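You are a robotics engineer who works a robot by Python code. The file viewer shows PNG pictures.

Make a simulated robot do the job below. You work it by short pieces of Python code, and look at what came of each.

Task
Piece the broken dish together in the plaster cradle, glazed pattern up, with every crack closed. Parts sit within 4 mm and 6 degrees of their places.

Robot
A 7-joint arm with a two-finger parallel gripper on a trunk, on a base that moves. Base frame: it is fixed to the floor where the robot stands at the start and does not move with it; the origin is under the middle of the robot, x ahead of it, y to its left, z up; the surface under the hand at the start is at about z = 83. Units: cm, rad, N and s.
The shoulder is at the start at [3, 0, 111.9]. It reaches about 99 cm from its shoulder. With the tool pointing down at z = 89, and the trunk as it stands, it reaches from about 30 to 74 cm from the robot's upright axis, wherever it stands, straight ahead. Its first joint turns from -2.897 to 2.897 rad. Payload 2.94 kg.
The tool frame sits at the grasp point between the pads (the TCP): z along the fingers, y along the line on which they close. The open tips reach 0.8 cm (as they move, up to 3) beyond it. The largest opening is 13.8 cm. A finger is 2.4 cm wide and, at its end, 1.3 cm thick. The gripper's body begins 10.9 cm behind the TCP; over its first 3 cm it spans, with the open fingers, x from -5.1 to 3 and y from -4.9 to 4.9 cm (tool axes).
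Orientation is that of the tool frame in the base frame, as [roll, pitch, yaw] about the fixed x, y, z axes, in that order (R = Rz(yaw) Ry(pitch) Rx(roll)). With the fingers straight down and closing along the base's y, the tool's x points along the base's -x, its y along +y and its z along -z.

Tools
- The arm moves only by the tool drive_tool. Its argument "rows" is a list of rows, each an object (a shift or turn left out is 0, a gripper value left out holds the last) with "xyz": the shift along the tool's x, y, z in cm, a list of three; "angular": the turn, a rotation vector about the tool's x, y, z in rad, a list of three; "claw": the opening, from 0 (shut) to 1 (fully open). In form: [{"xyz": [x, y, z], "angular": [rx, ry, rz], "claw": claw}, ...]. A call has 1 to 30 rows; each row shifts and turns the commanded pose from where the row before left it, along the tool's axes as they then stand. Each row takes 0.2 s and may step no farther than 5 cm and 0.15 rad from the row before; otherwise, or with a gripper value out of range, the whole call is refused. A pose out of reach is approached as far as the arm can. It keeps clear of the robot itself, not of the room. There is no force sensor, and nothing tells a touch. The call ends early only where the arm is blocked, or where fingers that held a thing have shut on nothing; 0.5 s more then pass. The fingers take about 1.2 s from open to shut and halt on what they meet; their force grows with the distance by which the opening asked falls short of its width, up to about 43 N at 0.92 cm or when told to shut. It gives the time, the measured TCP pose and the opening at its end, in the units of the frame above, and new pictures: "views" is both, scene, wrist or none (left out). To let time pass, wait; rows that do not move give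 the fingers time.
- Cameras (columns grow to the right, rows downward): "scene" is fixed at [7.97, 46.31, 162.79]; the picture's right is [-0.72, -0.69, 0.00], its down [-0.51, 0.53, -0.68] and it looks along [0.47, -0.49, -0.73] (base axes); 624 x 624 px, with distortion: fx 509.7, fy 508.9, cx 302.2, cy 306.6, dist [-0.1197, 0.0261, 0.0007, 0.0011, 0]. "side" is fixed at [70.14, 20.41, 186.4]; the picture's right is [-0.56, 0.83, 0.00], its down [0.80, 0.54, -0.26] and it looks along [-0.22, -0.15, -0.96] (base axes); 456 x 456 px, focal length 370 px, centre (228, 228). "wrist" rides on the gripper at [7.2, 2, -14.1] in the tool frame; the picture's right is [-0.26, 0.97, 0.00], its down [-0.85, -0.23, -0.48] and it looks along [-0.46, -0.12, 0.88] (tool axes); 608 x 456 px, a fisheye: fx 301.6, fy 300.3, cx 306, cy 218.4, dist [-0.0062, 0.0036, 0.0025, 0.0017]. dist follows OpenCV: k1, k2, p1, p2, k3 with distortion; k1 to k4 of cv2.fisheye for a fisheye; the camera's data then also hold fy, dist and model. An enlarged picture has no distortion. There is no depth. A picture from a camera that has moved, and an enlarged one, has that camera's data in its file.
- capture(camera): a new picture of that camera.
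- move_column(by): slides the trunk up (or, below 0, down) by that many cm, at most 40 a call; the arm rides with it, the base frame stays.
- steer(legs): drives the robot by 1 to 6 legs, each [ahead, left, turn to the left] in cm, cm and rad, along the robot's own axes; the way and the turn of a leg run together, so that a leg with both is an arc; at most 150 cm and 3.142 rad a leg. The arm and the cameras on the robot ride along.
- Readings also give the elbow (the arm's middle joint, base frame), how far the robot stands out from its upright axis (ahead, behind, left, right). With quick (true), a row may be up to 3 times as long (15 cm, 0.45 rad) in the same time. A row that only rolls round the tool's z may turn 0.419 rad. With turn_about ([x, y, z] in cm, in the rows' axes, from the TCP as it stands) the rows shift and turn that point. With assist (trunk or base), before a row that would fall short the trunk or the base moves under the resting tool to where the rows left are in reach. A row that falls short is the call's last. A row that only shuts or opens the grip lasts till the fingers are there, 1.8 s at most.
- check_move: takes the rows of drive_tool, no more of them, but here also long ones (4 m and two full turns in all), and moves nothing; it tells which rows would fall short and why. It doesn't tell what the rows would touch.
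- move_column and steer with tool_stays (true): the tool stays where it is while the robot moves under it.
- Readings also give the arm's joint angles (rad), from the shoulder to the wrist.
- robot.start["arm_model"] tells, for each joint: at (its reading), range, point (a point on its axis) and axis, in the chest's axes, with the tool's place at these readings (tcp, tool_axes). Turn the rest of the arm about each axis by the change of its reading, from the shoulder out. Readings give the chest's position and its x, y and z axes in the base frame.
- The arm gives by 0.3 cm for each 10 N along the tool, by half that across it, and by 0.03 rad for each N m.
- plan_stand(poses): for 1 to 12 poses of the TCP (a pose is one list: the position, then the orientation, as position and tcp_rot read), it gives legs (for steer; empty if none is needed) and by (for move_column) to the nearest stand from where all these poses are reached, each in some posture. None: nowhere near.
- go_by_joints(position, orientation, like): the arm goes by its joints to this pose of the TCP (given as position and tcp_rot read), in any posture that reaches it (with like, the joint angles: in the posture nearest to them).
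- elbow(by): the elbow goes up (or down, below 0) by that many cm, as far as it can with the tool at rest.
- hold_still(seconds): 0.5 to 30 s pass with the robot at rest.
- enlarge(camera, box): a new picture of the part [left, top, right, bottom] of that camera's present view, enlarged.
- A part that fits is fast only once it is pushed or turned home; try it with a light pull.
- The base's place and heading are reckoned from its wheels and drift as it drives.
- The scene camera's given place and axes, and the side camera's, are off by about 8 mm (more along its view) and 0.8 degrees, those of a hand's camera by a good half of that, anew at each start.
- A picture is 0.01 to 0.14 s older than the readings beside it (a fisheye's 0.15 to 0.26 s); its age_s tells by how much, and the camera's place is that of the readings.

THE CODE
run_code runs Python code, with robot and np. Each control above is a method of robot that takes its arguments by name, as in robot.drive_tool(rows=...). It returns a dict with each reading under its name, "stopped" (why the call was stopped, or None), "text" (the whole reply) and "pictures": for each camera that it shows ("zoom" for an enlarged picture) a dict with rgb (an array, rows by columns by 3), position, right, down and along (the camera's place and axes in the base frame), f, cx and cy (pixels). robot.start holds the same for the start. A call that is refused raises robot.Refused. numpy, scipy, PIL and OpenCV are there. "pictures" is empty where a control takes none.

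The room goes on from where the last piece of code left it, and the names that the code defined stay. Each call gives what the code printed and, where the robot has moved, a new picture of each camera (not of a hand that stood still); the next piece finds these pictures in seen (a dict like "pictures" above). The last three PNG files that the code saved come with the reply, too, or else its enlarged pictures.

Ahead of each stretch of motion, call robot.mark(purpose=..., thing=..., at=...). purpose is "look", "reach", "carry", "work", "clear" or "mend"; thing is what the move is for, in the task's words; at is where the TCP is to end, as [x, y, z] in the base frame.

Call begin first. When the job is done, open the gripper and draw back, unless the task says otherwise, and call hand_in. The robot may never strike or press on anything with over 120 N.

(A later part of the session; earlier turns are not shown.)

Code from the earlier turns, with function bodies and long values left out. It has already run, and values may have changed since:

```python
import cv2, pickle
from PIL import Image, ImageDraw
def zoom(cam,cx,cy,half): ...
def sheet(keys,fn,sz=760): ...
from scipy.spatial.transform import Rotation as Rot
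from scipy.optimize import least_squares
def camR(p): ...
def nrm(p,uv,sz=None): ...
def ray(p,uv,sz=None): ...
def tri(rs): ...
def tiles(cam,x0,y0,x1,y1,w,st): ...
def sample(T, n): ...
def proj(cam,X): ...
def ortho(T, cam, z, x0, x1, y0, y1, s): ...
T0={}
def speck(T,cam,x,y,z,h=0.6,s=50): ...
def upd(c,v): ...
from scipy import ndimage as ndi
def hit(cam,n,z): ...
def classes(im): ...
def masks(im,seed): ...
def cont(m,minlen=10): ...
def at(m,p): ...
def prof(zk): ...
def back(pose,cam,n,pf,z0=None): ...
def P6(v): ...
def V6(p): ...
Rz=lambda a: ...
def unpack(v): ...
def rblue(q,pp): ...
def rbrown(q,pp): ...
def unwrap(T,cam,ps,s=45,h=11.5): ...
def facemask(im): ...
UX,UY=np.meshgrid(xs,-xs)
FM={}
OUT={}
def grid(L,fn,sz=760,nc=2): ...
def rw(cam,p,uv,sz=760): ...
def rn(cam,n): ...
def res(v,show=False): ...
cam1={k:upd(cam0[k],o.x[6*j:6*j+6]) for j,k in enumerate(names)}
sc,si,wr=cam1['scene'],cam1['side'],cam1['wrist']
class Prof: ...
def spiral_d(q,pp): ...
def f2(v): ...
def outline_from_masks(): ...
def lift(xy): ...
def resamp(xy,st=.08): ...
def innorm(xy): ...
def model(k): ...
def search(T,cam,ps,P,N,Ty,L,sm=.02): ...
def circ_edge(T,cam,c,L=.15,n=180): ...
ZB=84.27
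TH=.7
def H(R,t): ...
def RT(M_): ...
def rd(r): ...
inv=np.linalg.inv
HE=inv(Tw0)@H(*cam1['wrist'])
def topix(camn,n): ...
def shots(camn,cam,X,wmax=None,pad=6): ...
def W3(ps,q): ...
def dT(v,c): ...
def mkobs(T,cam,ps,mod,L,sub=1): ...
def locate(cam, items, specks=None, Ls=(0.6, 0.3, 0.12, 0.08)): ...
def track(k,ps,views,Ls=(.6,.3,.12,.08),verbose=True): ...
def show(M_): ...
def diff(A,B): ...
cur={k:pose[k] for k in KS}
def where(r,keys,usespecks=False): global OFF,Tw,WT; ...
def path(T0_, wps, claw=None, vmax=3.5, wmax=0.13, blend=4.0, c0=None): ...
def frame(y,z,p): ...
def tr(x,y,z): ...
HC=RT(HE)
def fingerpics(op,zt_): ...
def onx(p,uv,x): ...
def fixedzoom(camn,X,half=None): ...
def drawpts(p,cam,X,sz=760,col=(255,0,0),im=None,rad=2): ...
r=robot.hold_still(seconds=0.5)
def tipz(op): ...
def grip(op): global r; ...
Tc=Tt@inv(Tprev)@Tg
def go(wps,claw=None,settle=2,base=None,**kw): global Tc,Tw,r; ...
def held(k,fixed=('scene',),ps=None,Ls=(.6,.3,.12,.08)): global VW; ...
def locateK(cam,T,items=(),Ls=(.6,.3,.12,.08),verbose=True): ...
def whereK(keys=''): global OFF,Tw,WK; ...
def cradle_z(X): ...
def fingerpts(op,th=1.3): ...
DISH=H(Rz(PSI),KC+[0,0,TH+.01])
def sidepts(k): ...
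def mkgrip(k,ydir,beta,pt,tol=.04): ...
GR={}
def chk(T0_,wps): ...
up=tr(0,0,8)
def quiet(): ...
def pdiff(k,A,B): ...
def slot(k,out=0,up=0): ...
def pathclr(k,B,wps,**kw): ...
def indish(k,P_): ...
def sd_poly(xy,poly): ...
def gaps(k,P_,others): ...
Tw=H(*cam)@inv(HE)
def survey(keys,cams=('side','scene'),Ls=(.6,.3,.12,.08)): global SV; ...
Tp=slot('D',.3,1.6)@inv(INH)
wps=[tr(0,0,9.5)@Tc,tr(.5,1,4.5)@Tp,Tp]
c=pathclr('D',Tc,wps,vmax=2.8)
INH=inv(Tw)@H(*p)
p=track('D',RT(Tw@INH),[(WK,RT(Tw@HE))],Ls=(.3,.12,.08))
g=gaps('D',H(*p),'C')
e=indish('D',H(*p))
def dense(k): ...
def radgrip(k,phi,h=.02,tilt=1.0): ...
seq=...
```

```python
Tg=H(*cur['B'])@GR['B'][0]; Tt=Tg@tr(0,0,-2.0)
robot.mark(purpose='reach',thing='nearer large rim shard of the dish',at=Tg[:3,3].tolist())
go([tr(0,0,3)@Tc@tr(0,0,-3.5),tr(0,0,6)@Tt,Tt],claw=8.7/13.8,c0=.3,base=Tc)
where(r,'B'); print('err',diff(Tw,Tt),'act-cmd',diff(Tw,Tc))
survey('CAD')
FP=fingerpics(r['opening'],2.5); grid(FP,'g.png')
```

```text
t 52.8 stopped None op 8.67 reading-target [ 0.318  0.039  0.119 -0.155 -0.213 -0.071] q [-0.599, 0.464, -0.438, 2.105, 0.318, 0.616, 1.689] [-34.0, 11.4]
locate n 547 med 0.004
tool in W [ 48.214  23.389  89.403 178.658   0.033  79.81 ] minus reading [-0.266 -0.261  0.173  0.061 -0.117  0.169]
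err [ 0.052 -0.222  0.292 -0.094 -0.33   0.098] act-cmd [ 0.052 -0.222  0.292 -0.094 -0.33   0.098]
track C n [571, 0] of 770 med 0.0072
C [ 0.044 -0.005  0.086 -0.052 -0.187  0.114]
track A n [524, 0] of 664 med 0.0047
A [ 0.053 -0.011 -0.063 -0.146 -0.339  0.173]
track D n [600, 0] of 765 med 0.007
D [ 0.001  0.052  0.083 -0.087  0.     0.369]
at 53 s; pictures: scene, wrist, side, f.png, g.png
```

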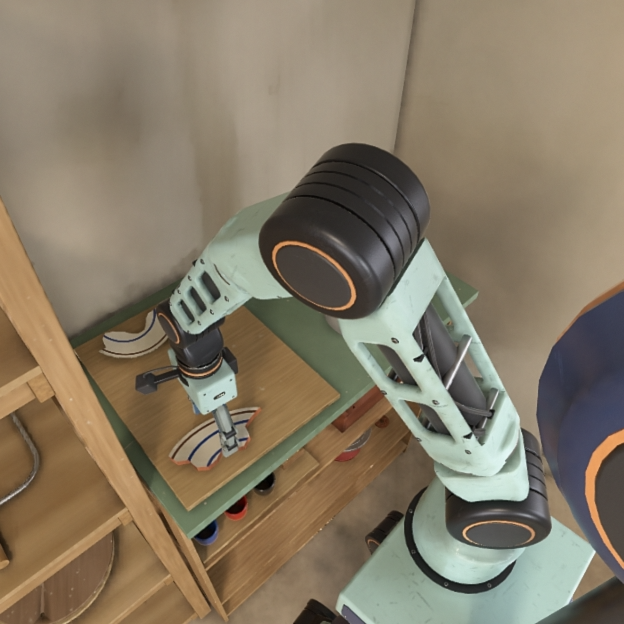

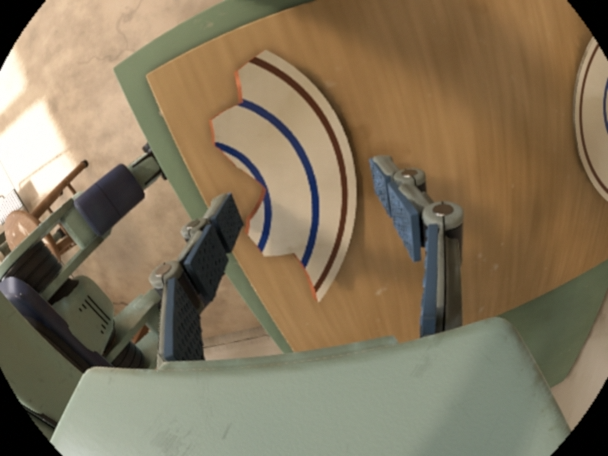

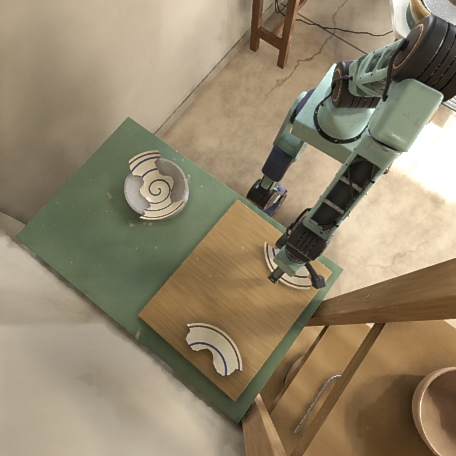

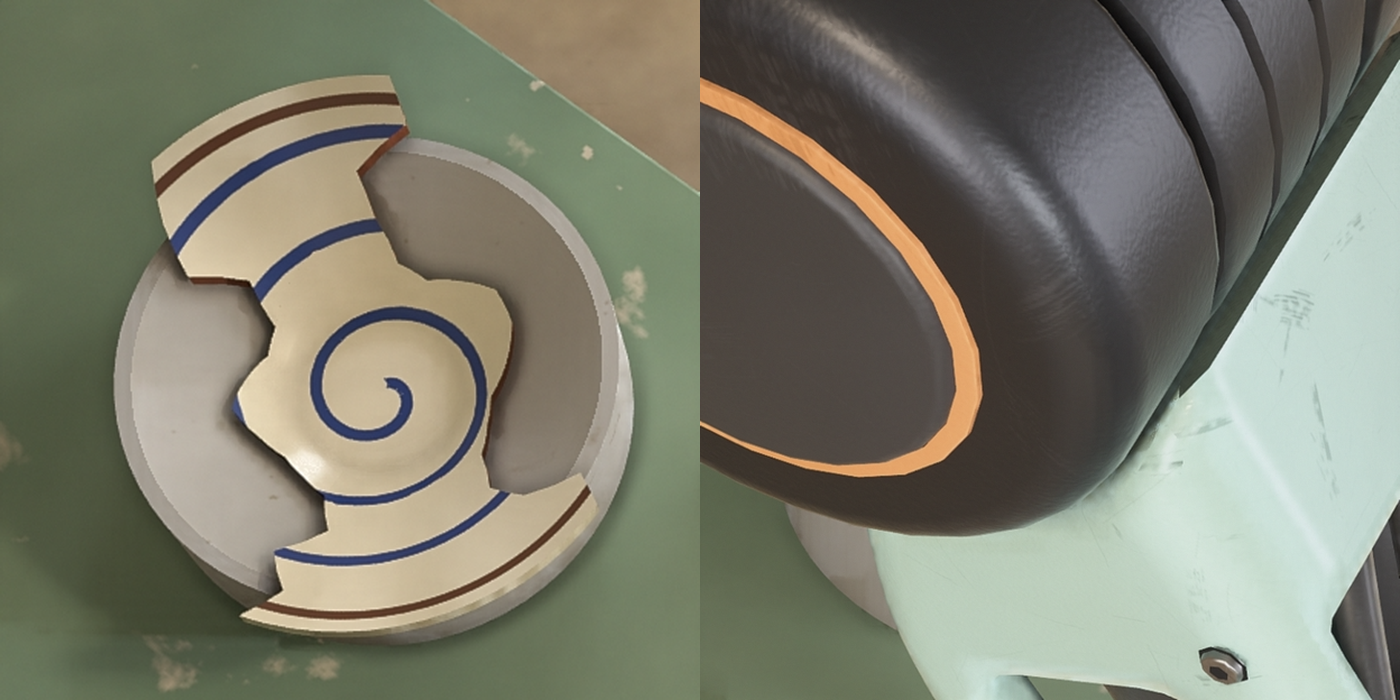

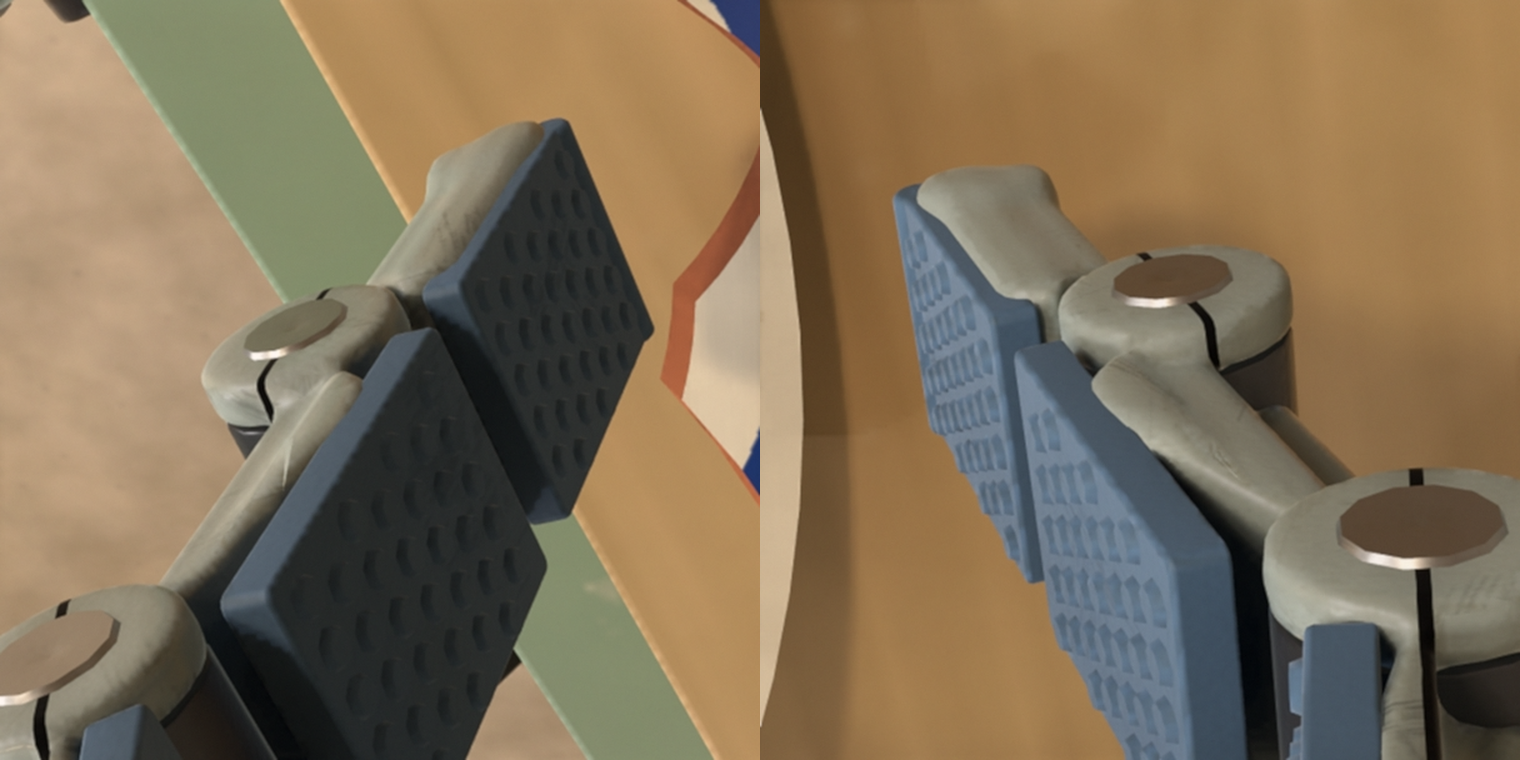

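```python
a_,b_=onx(FP[0],(297,326),1.333),onx(FP[1],(412,277),1.333); print('pins',a_,b_,tipz(8.67)-3.63)
print('tips',onx(FP[0],(568,118),1.2),onx(FP[0],(654,333),-1.18),tipz(8.67))
dz=(a_[2]+b_[2])/2-(tipz(8.67)-3.63); print(dz)
Tg=tr(0,0,dz)@Tg
go([tr(0,0,.03)@Tg],vmax=.9,claw=7.9/13.8,c0=.5); where(r,'B'); e=diff(Tw,Tg); print('err',e,'act-cmd',diff(Tw,Tc))
print([W3(RT(Tw),f_)[:,2].min()-ZB for f_ in fingerpts(7.3,.3)])
FP=fingerpics(r['opening'],2.7); grid(FP,'g.png')
```

```text
pins [ 1.333 -5.646 -1.094] [ 1.333  5.704 -1.106] -1.0930150691492209
tips [ 1.2   -4.297  2.48 ] [-1.18  -4.319  2.436] 2.536984930850779
-0.006888431662934735
t 54.3 stopped None op 7.86 reading-target [ 0.214  0.296 -0.105  0.096  0.207 -0.071] q [-0.565, 0.518, -0.4, 2.105, 0.36, 0.569, 1.656] [-34.0, 11.4]
locate n 547 med 0.004
tool in W [ 48.222  23.652  87.141 178.931  -0.224  79.764] minus reading [-0.188 -0.248  0.111  0.112 -0.315  0.122]
err [ 0.025  0.047  0.036  0.208 -0.107  0.051] act-cmd [ 0.09  -0.178  0.298  0.115 -0.438  0.149]
[np.float64(0.0321048143460132), np.float64(0.17385050040326178)]
at 54 s; pictures: scene, wrist, side, g.png
```

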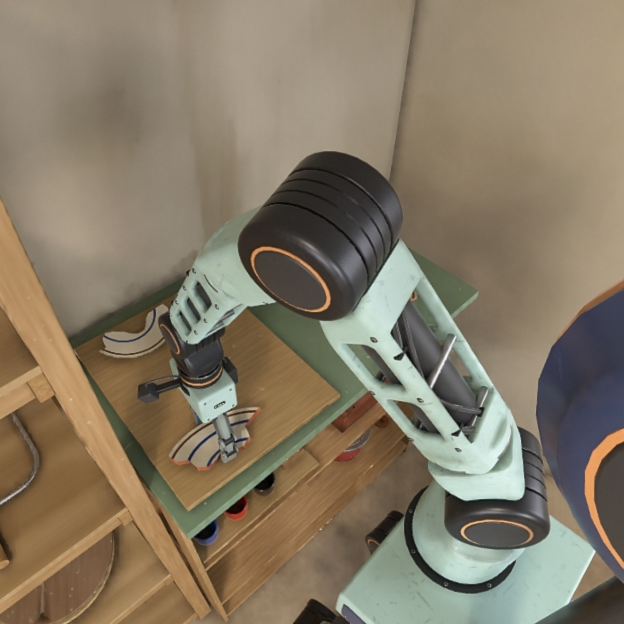

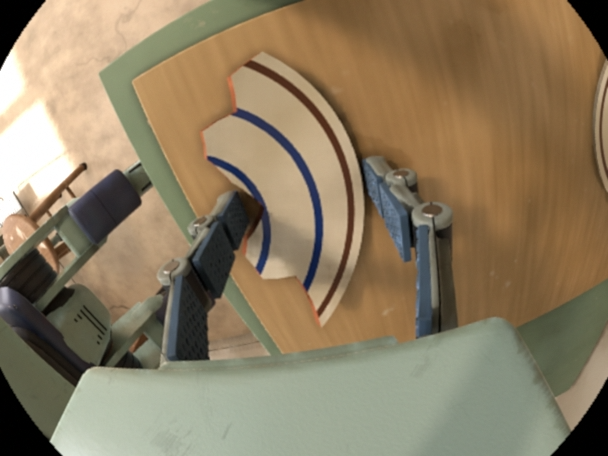

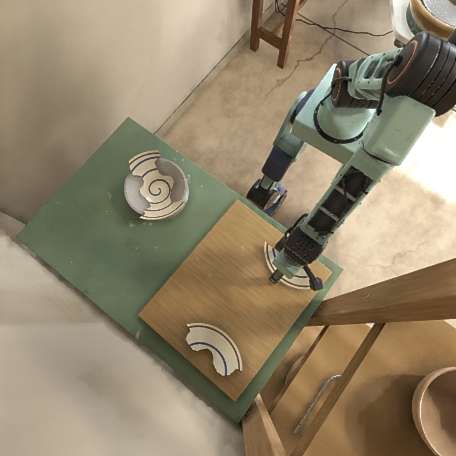

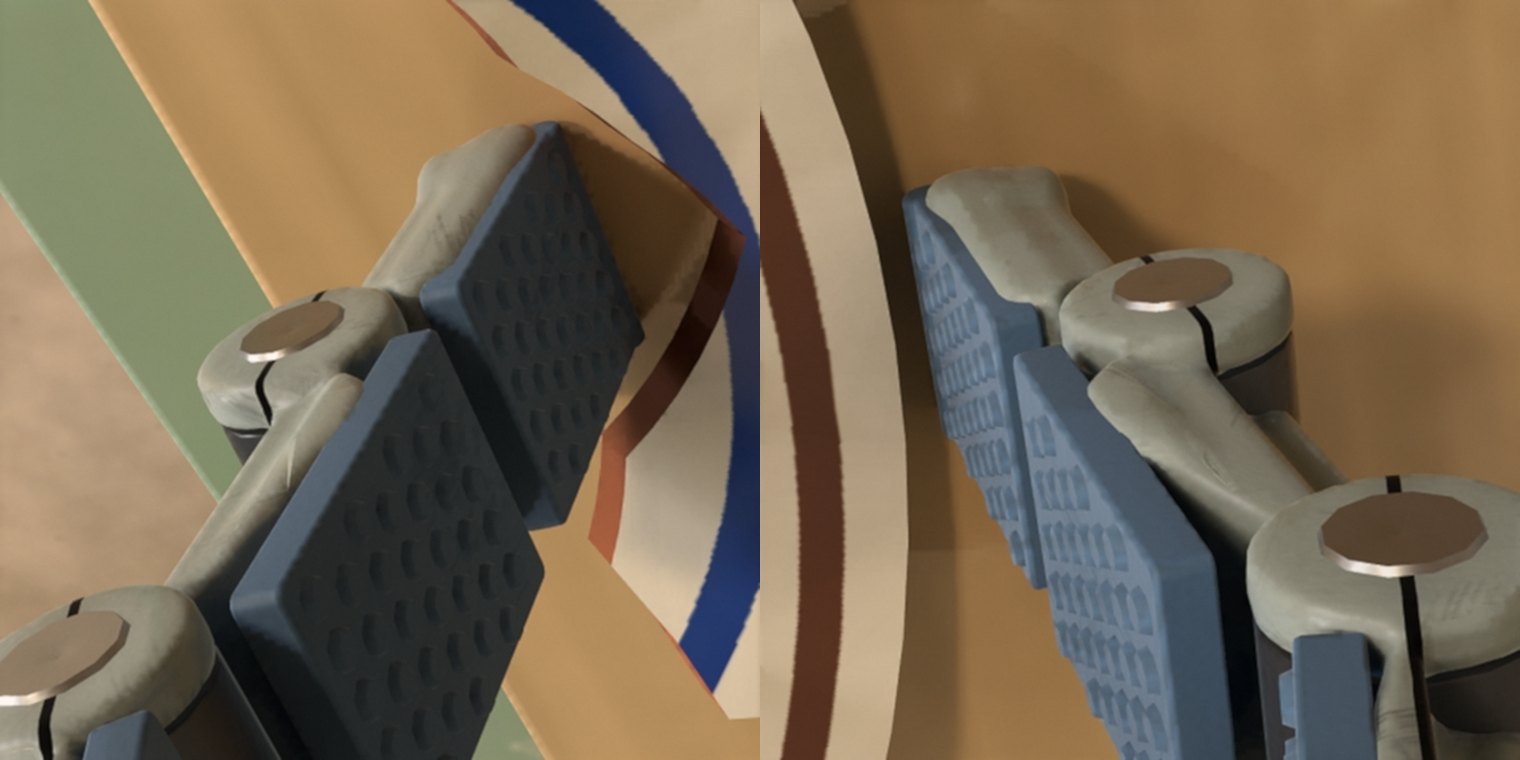

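```python
go([tr(0,0,-.05)@Tw],claw=(GR['B'][1]-.45)/13.8,settle=3)
def inhand(k,I):
    ps=RT(I); return H(*track(k,ps,[(shots('wrist',HC,W3(ps,OUT[k])),HC)]))
I0=inv(Tw)@H(*cur['B']); I1=inhand('B',I0); print('on closing',pdiff('B',I1,I0))
if abs(pdiff('B',I1,I0)[3:]).max()<4 and r['opening']>7.05:
    robot.mark(purpose='carry',thing='nearer large rim shard of the dish',at=(slot('B',.9,1.3)@inv(I1))[:3,3].tolist())
    go([tr(0,0,1.0)@Tw],vmax=.6)
    I2=inhand('B',I1); print('on lifting',pdiff('B',I2,I1))
FP=fingerpics(r['opening'],2.7); grid(FP,'g.png')
```

```text
t 55.7 stopped None op 7.23 reading-target [ 0.208  0.208  0.009 -0.183  0.561 -0.236] q [-0.567, 0.518, -0.401, 2.101, 0.356, 0.578, 1.66] [-34.0, 11.4]
track B n [1064] of 1193 med 0.004
on closing [ 0.007 -0.012  0.134 -0.451  0.073  0.151]
t 57.0 stopped stopped in row 6: the held thing left the tool; the commanded pose is now the measured one op 6.65 reading-target [ 0.128  0.358 -0.261 -0.312  0.177 -0.122] q [-0.585, 0.501, -0.417, 2.101, 0.34, 0.59, 1.676] [-33.9, 11.4]
t: 57.0
position: [48.35, 24.01, 87.83]
tcp_rot: [3.125, 0.002, 1.39]
opening: 6.65
joint angles: [-0.585, 0.501, -0.417, 2.101, 0.34, 0.59, 1.676]
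elbow: [25.33, 24.89, 142.06]
joints allow a turn about the tool's z of: [1.92, -5.934]
trunk travel left (down, up): [-33.9, 11.4]
robot x, y, heading: [4.7, 15.05, -0.007]
stands out: [48.9, 28.3, 28.3, 28.3]
chest position: [4.84, 14.96, 111.83]
chest axes: [[1.0, -0.0046, 0.0], [0.0046, 1.0, 0.0], [0.0, 0.0, 1.0]]
stopped in row 6: the held thing left the tool; the commanded pose is now the measured one
Traceback (most recent call last):
  File "code38", line 7, in <module>
    go([tr(0,0,1.0)@Tw],vmax=.6)
    ~~^^^^^^^^^^^^^^^^^^^^^^^^^^
  File "code20", line 10, in go
    if r['stopped']: print(r['text']); raise RuntimeError('stopped')
                                       ^^^^^^^^^^^^^^^^^^^^^^^^^^^^^
RuntimeError: stopped
at 57 s; pictures: scene, wrist, side, 280_zoom.png, 281_zoom.png
```

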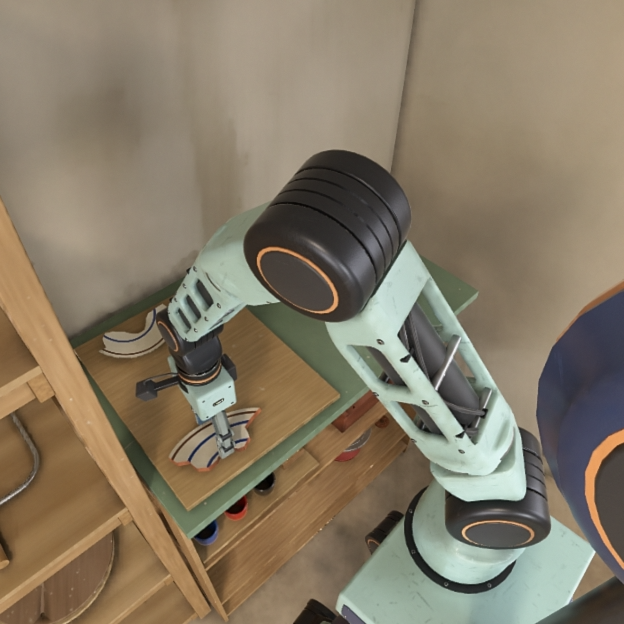

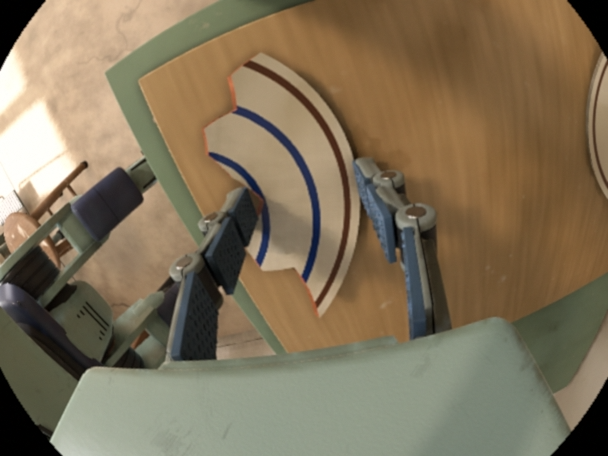

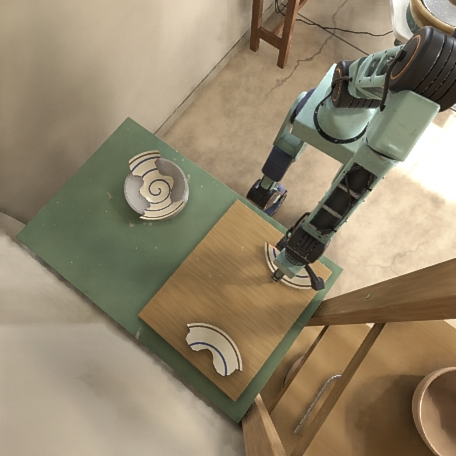

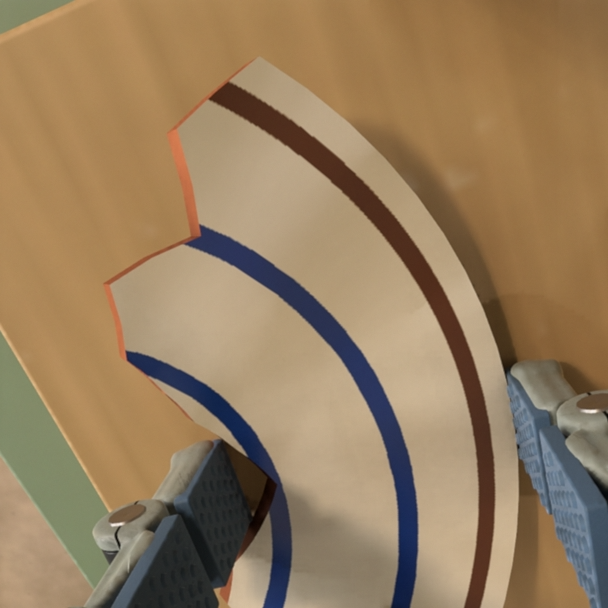

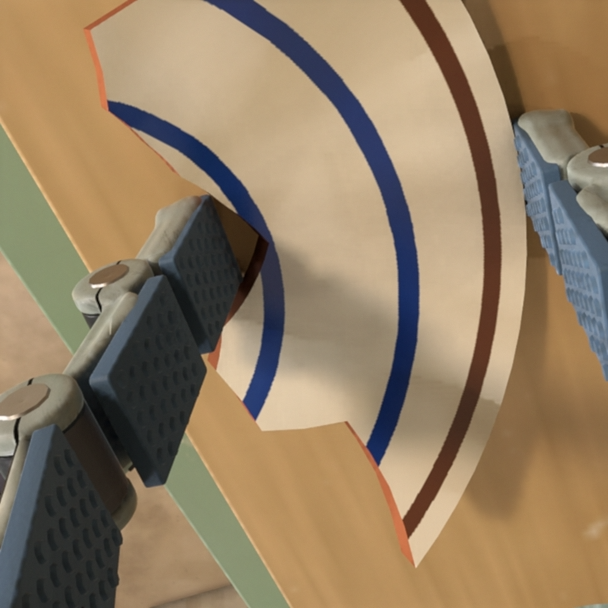

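```python
r=robot.hold_still(seconds=.5); print(r['opening'])
X=W3(cur['B'],OUT['B']); p=track('B',cur['B'],[(shots(c,cam1[c],X),cam1[c]) for c in('scene','side')]); print('B moved',pdiff('B',H(*p),H(*cur['B']))); cur['B']=p
where(r,'B'); Tc=tr(-.07,.2,-.3)@Tw
print([W3(RT(Tw),f_)[:,2].min()-ZB for f_ in fingerpts(r['opening'],.3)])
ZB=84.28
ims=[]
for c,box in(('side',(38,50,18,30)),('scene',(38,50,18,30)),('side',(76,88,13,25)),('scene',(76,88,13,25))):
    im=ortho(T0[c],cam1[c],ZB,*box,50).copy()
    for i in range(12): cv2.line(im,(i*50,0),(i*50,12),(255,0,0)); cv2.putText(im,str(box[0]+i),(i*50+2,24),0,.4,(255,0,0))
    ims.append(im)
grid(ims,'f.png',sz=600)
for nm,x0,x1 in(('front',37.5,42.5),('back',80.5,85.5)):
    im=ortho(T0['side'],si,ZB,x0,x1,3,31,50).astype(float)+1; w=ndi.gaussian_filter(im[...,0]/im[...,1],1)>1.05
    xe=x0+(w.argmax(1) if nm=='front' else w.shape[1]-1-w[:,::-1].argmax(1))/50; ye=31-np.arange(len(xe))/50
    o=least_squares(lambda v:v[0]+v[1]*ye-xe,[xe.mean(),.09],loss='cauchy',f_scale=.05); print(nm,o.x,np.median(abs(o.fun))); globals()['EDGE_'+nm]=o.x
```

```text
6.65
track B n [890, 620] of 1193 med 0.0044
B moved [-0.107  0.115  0.001  0.231  0.009  0.331]
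locate n 513 med 0.0039
tool in W [ 48.231  23.689  87.965 178.928   0.211  79.755] minus reading [-0.119 -0.321  0.125 -0.045 -0.348  0.172]
[np.float64(0.7829569767095279), np.float64(0.9129404127390188)]
front [37.501 -0.   ] 0.0004631687725478173
back [81.297  0.1  ] 0.005610984256747997
at 58 s; pictures: scene, wrist, side, f.png
```

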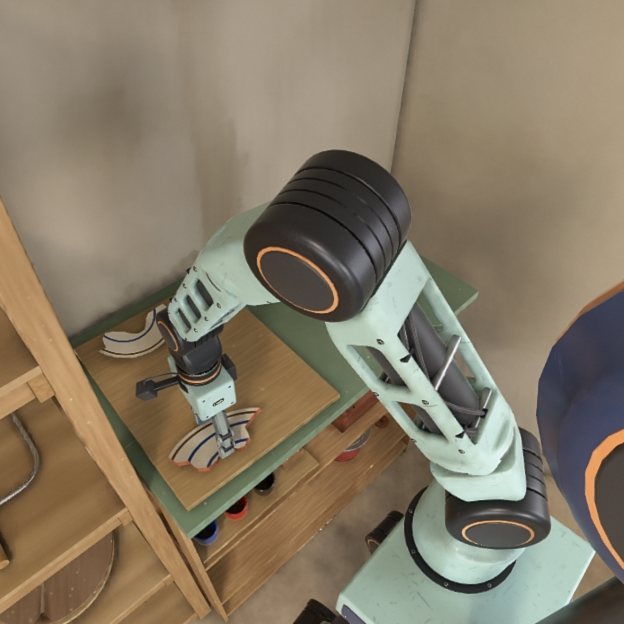

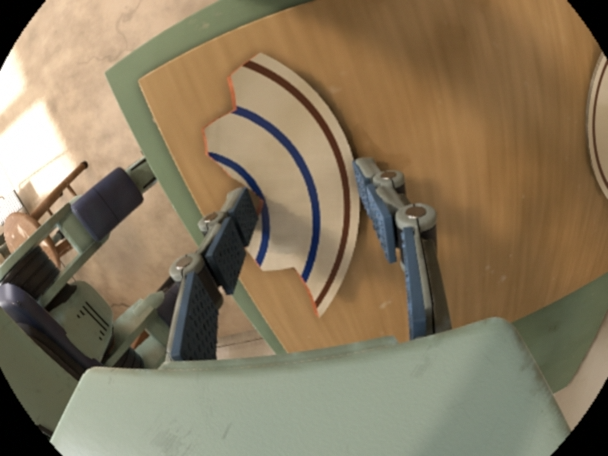

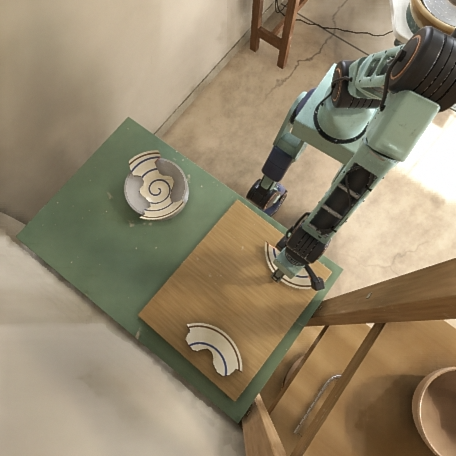

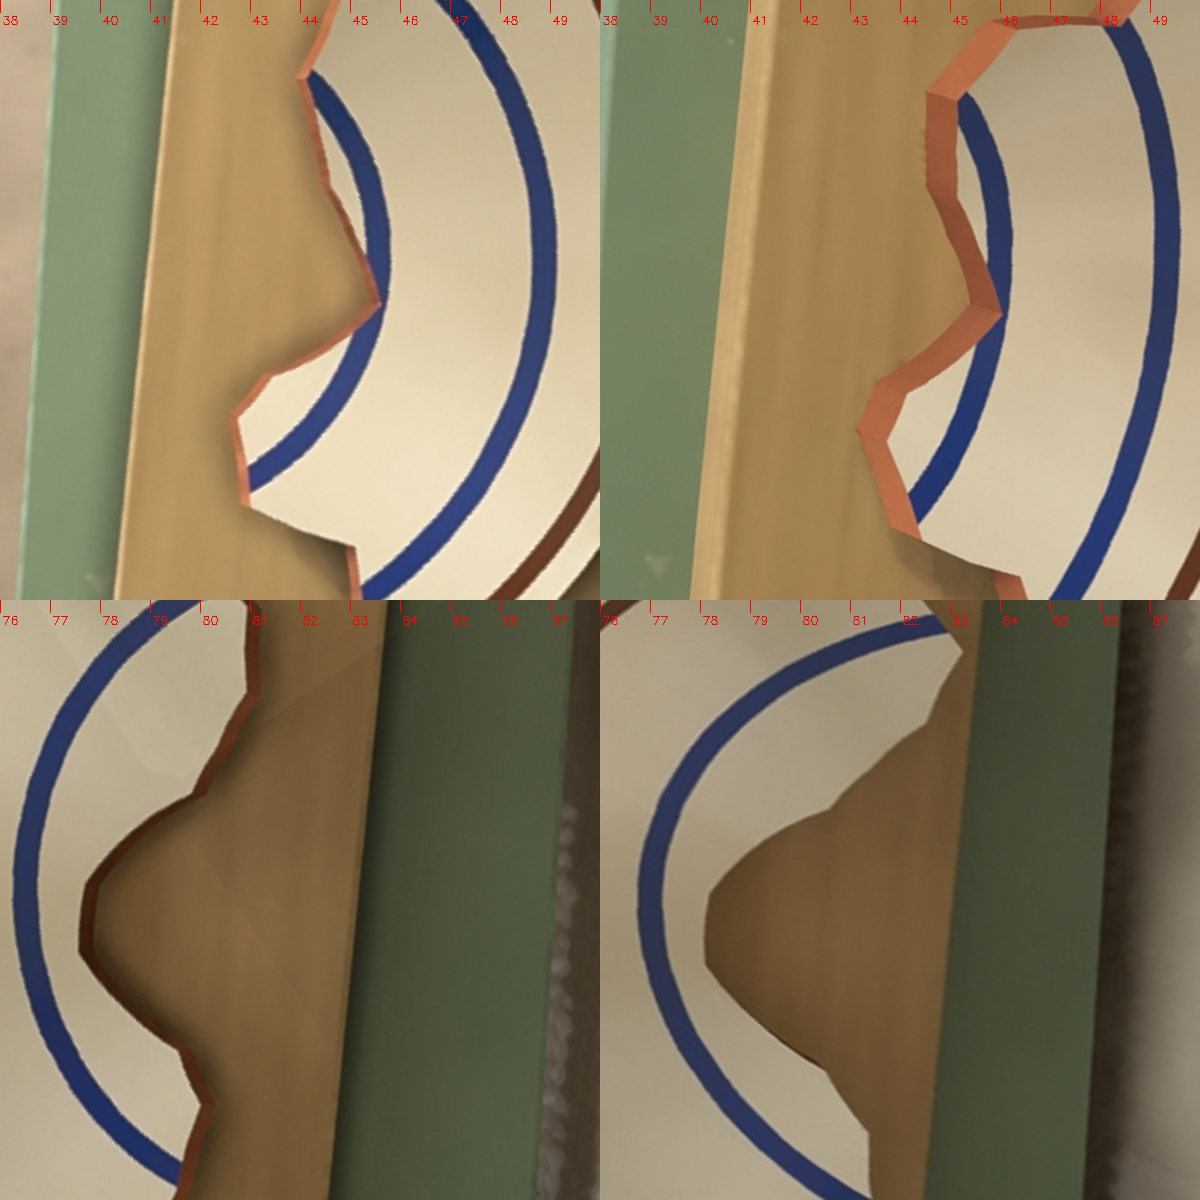

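```python
EDGE_front=np.array([38.5,.1])
Tg=tr(0,0,.16)@H(*cur['B'])@GR['B'][0]; w=GR['B'][1]
cn=W3(RT(Tg),np.array([[x,-w/2,tipz(w)] for x in(-1.2,1.2)])); d=-Tg[:3,1].copy(); d[2]=0
L=((cn[:,0]-EDGE_front[0]-EDGE_front[1]*cn[:,1]).max()+.35)/(-d[0]+.1*d[1]); print(cn,L)
Te=tr(*(d*L))@Tg
robot.mark(purpose='mend',thing='nearer large rim shard of the dish',at=Te[:3,3].tolist())
rows=[{'claw':7.95/13.8}]+path(Tw,[Tg,Te],vmax=.7,blend=.3)+[{},{}]
r=robot.drive_tool(rows=rows); print(r['stopped'],r['opening'],diff(rd(r),Te)); Tc=Tc@inv(Tw)@Te
p0=RT(tr(*(d*(L-.3)))@H(*cur['B'])); X=W3(p0,OUT['B']); p=track('B',p0,[(shots(c,cam1[c],X),cam1[c]) for c in('scene','side')]); print('B vs expected',pdiff('B',H(*p),H(*p0))); cur['B']=p
where(r,'B'); print(diff(Tw,Te),[W3(RT(Tw),f_)[:,2].min()-ZB for f_ in fingerpts(r['opening'],.3)])
FP=fingerpics(r['opening'],2.7); grid(FP,'g.png')
```

```text
[[44.335 23.169 84.446]
 [44.75  25.533 84.455]] 4.038643640176207
None 7.95 [-0.003  0.205 -0.302  0.013  0.056 -0.058]
track B n [774, 675] of 1193 med 0.0048
B vs expected [ 0.023 -0.176 -0.017 -0.283 -0.055  3.442]
locate n 526 med 0.0042
tool in W [ 44.047  24.443  87.327 178.472   0.17   80.143] minus reading [-0.063 -0.177  0.357 -0.502 -0.557  0.158]
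[-0.066  0.027  0.056 -0.49  -0.501  0.1  ] [np.float64(0.26618920214350794), np.float64(0.4862392875627961)]
at 61 s; pictures: scene, wrist, side, g.png
```

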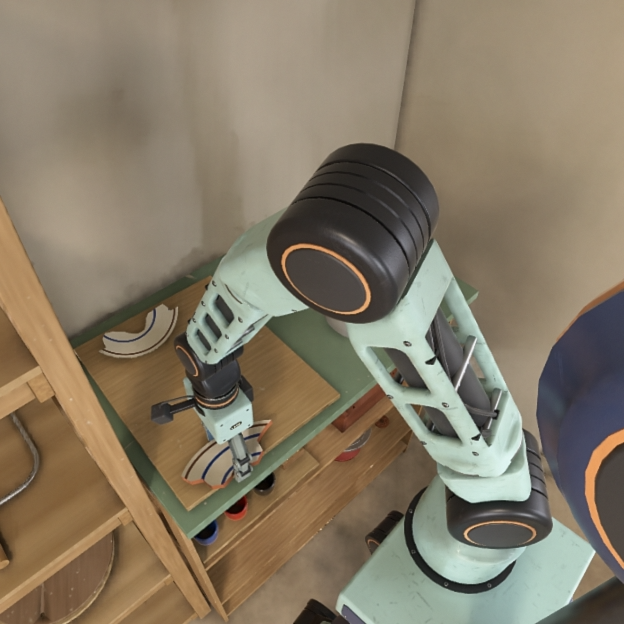

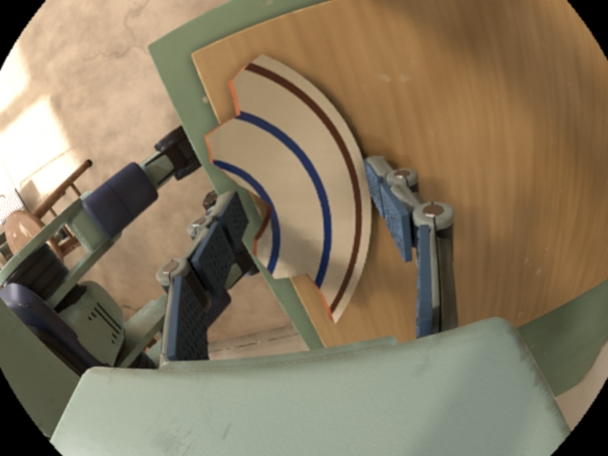

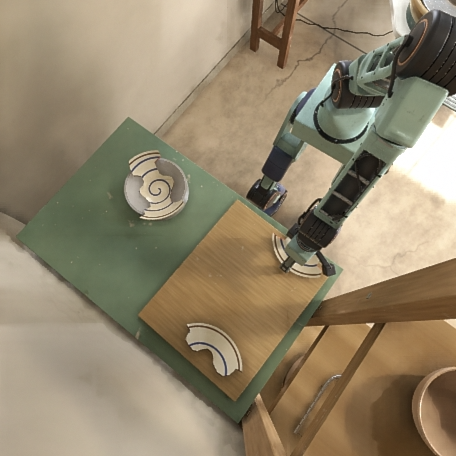

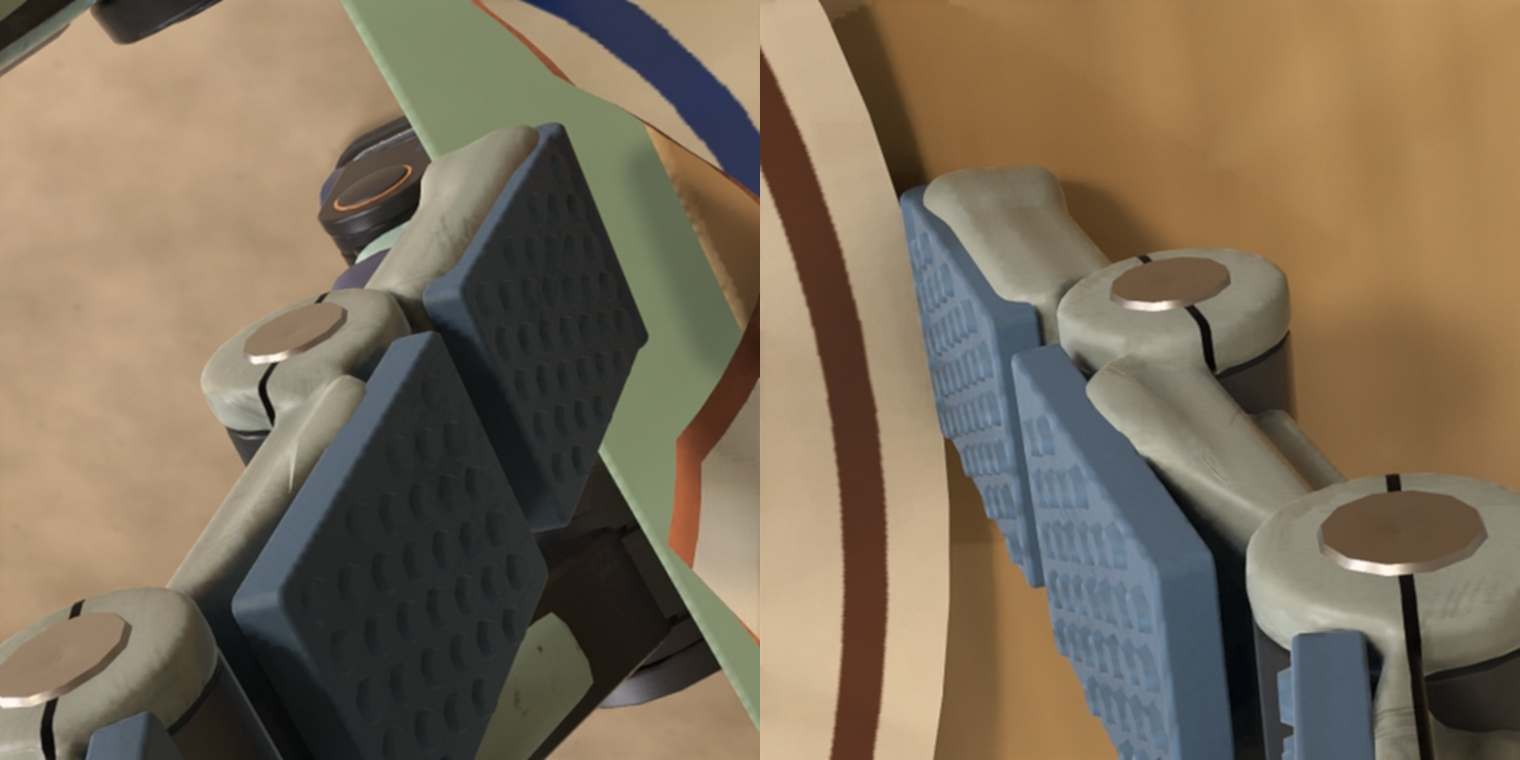

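```python
def radgrip2(k,phi,h=-.2,tilt=3.0,roll=0):
    R,t=cur[k]; a=np.radians(phi); out=R@np.array([np.cos(a),np.sin(a),.6]); out[2]=0; out/=np.linalg.norm(out)
    c=W3(cur[k],lift(np.array([np.cos(a),np.sin(a)])*{'B':4.0,'E':4.6}[k])); c[2]=ZB+h
    o2=out+[0,0,np.tan(np.radians(tilt))]; sg=np.sign(out[0]); z=np.cross(np.cross([0,0,1],out),o2)
    F=frame(sg*o2,z,c)@H(Rot.from_euler('y',roll,degrees=True).as_matrix(),[0,0,0]); sp=np.vstack([dense(k)-[0,0,d] for d in np.linspace(0,TH,15)]); q=W3(RT(inv(F)@H(*cur[k])),sp); best=None
    for l in np.arange(-.8,.8,.02):
        m=(abs(q[:,0]-l)<=1.2)&(q[:,2]<=0); w=np.ptp(q[m,1])
        if best is None or w<best[0]: best=(w,l,m)
    w,l,m=best; lo,hi=q[m,1].min(),q[m,1].max(); q=q-[l,0,0]
    for s_ in(-1,1): qq=q[m&(q[:,0]*s_>0)]; print(' notch',qq[(qq[:,1]*sg).argmin()])
    qq=q[m]; print(' rim',qq[(qq[:,1]*sg).argmax()])
    T_=F@tr(l,(lo+hi)/2,-tipz(w)); com=lift(np.c_[UX[FM[k]],UY[FM[k]]]).mean(0)-[0,0,TH/2]
    print(k,'w',w,show(T_),'com',W3(RT(inv(T_)@H(*cur[k])),com),'tips over board',[W3(RT(T_),f_)[:,2].min()-ZB for f_ in fingerpts(w)]); return T_,w
T_,w=radgrip2('B',261,-.19,3.0,1.5)
Tg=tr(*(d*.33))@T_
cn=W3(RT(Tg),np.array([[x,-w/2,tipz(w)] for x in(-1.2,1.2)])); edge=cn[:,0]-EDGE_front[0]-EDGE_front[1]*cn[:,1]; print('beyond edge',edge,diff(Tg,Tw))
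```

```text
notch [-1.19   0.223 -0.359]
 notch [ 1.187  0.2   -0.154]
 rim [ 0.455  7.509 -0.383]
B w 7.3092380274716815 [ 44.301  23.94   87.039 176.999  -1.498  80.992] com [ 0.618 -0.408  1.905] tips over board [np.float64(-0.28678999372938563), np.float64(0.16378271096145625)]
beyond edge [-0.506 -0.367] [-0.072 -0.446 -0.288  1.404 -1.726  0.832]
at 61 s; pictures: none, as the robot has not moved
```

```python
T_,w=radgrip2('B',261,-.17,3.0,-2.0)
Tg=tr(*(d*.33))@T_; print(diff(Tg,Tw))
robot.mark(purpose='mend',thing='nearer large rim shard of the dish',at=Tg[:3,3].tolist())
go([Tg],vmax=.5)
def refix(k):
    X=W3(cur[k],OUT[k]); p=track(k,cur[k],[(shots(c,cam1[c],X),cam1[c]) for c in('scene','side')]); print(k,'moved',pdiff(k,H(*p),H(*cur[k]))); cur[k]=p
refix('B'); where(r,'B'); print(diff(Tw,Tg))
def contacts(k,I,op):
    q=W3(RT(I),dense(k)-[0,0,TH]); qt=W3(RT(I),dense(k)); sg=1 if k=='B' else -1; out=[]
    for s_ in(-1,1):
        qq=q[(q[:,0]*s_>0)&(abs(q[:,0])<=1.2)]; a=qq[(qq[:,1]*sg).argmin()]; out.append([a[0],a[1]*sg+op/2,tipz(op)-a[2]])
    qq=qt[abs(qt[:,0])<=1.2]; a=qq[(qq[:,1]*sg).argmax()]; out.append([a[0],op/2-a[1]*sg,tipz(op)-a[2]]); return np.array(out)
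I0=inv(Tw)@H(*cur['B']); c=contacts('B',I0,r['opening']); print(c)
if c[:2,2].min()>.15 and c[2,2]>.25:
    grip(w-.4); I1=inhand('B',I0); print('on closing',pdiff('B',I1,I0)); c=contacts('B',I1,r['opening']); print(c)
FP=fingerpics(r['opening'],2.7); grid(FP,'g.png')
```

```text
notch [-1.189  0.222 -0.248]
 notch [ 1.197  0.199 -0.188]
 rim [ 0.452  7.508 -0.371]
B w 7.3092380274716815 [ 44.322  24.087  87.077 176.998   1.997  80.809] com [ 0.586 -0.408  1.907] tips over board [np.float64(-0.258302632187295), np.float64(0.19227007250354688)]
[-0.05  -0.299 -0.25  -2.046 -1.151  0.693]
t 61.4 stopped None op 7.92 reading-target [ 0.093  0.226 -0.307  0.458  0.726 -0.047] q [-0.674, 0.449, -0.435, 2.251, 0.314, 0.475, 1.728] [-33.9, 11.4]
track B n [767, 719] of 1193 med 0.0049
B moved [-0.034 -0.004  0.02   0.033  0.063 -0.115]
locate n 527 med 0.0041
tool in W [ 43.964  24.063  87.069 177.922   1.322  80.947] minus reading [-0.126 -0.307  0.299  0.357  0.078  0.157]
[-0.033 -0.081 -0.008  0.814  0.805  0.112]
[[-1.193  0.624  0.148]
 [ 1.199  0.703  0.041]
 [ 0.479 -0.051  0.348]]
at 61 s; pictures: scene, wrist, side, g.png
```

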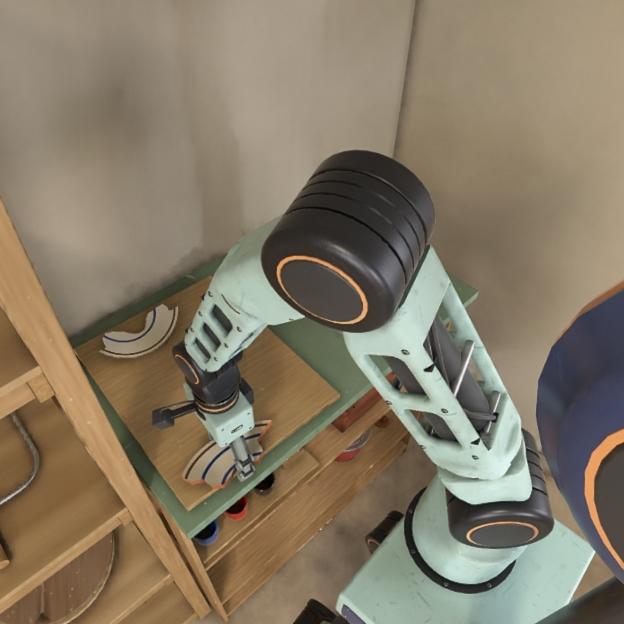

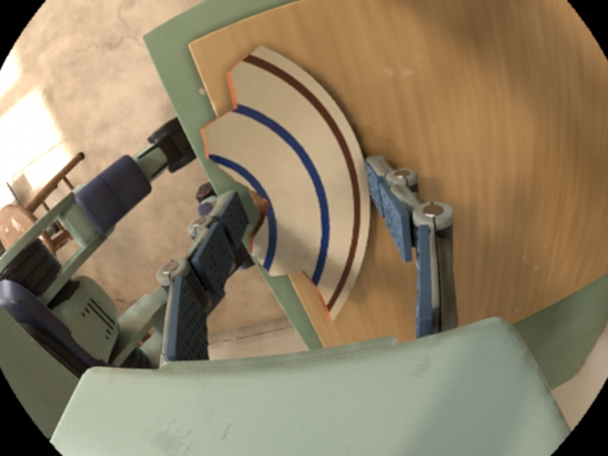

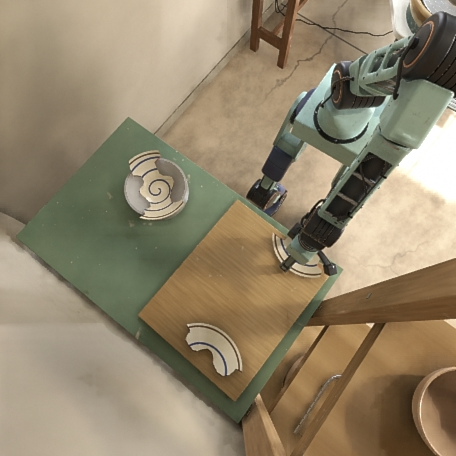

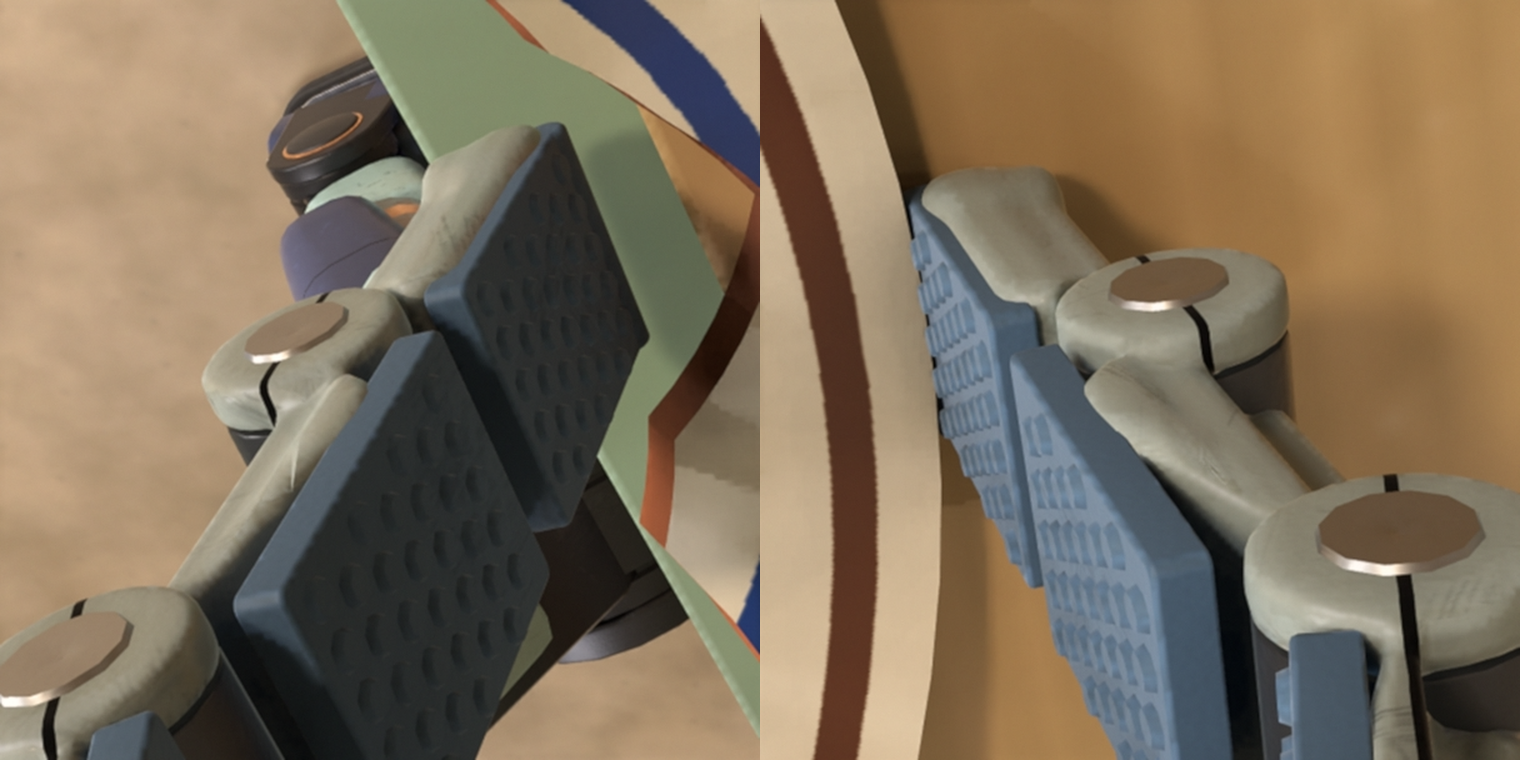

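```python
go([tr(0,0,-.05)@Tg],vmax=.5,settle=0); grip(w-.4)
I1=inhand('B',inv(Tw)@H(*cur['B'])); c=contacts('B',I1,r['opening']); print(c)
if c[:2,2].min()>.1:
    robot.mark(purpose='carry',thing='nearer large rim shard of the dish',at=(slot('B',.9,1.3)@inv(I1))[:3,3].tolist())
    go([tr(0,0,1.0)@Tw],vmax=.6)
    I2=inhand('B',I1); print('on lifting',pdiff('B',I2,I1)); print(contacts('B',I2,r['opening']))
FP=fingerpics(r['opening'],2.7); grid(FP,'g.png')
```

```text
t 62.3 stopped None op 7.92 reading-target [ 0.243  0.276 -0.147 -0.293  0.036 -0.136] q [-0.702, 0.45, -0.449, 2.255, 0.302, 0.463, 1.754] [-33.9, 11.4]
grip 63.2 None 7.27
track B n [1048] of 1193 med 0.0042
[[-1.192  0.042  0.317]
 [ 1.196  0.015  0.262]
 [ 0.367 -0.06   0.405]]
t 64.6 stopped None op 7.27 reading-target [ 0.223  0.306 -0.197 -0.254 -0.086 -0.132] q [-0.721, 0.422, -0.471, 2.253, 0.279, 0.49, 1.77] [-33.9, 11.4]
track B n [1051] of 1193 med 0.0043
on lifting [ 0.001 -0.001 -0.     0.019  0.002  0.004]
[[-1.19   0.041  0.318]
 [ 1.198  0.014  0.263]
 [ 0.368 -0.058  0.404]]
at 65 s; pictures: scene, wrist, side, g.png
```

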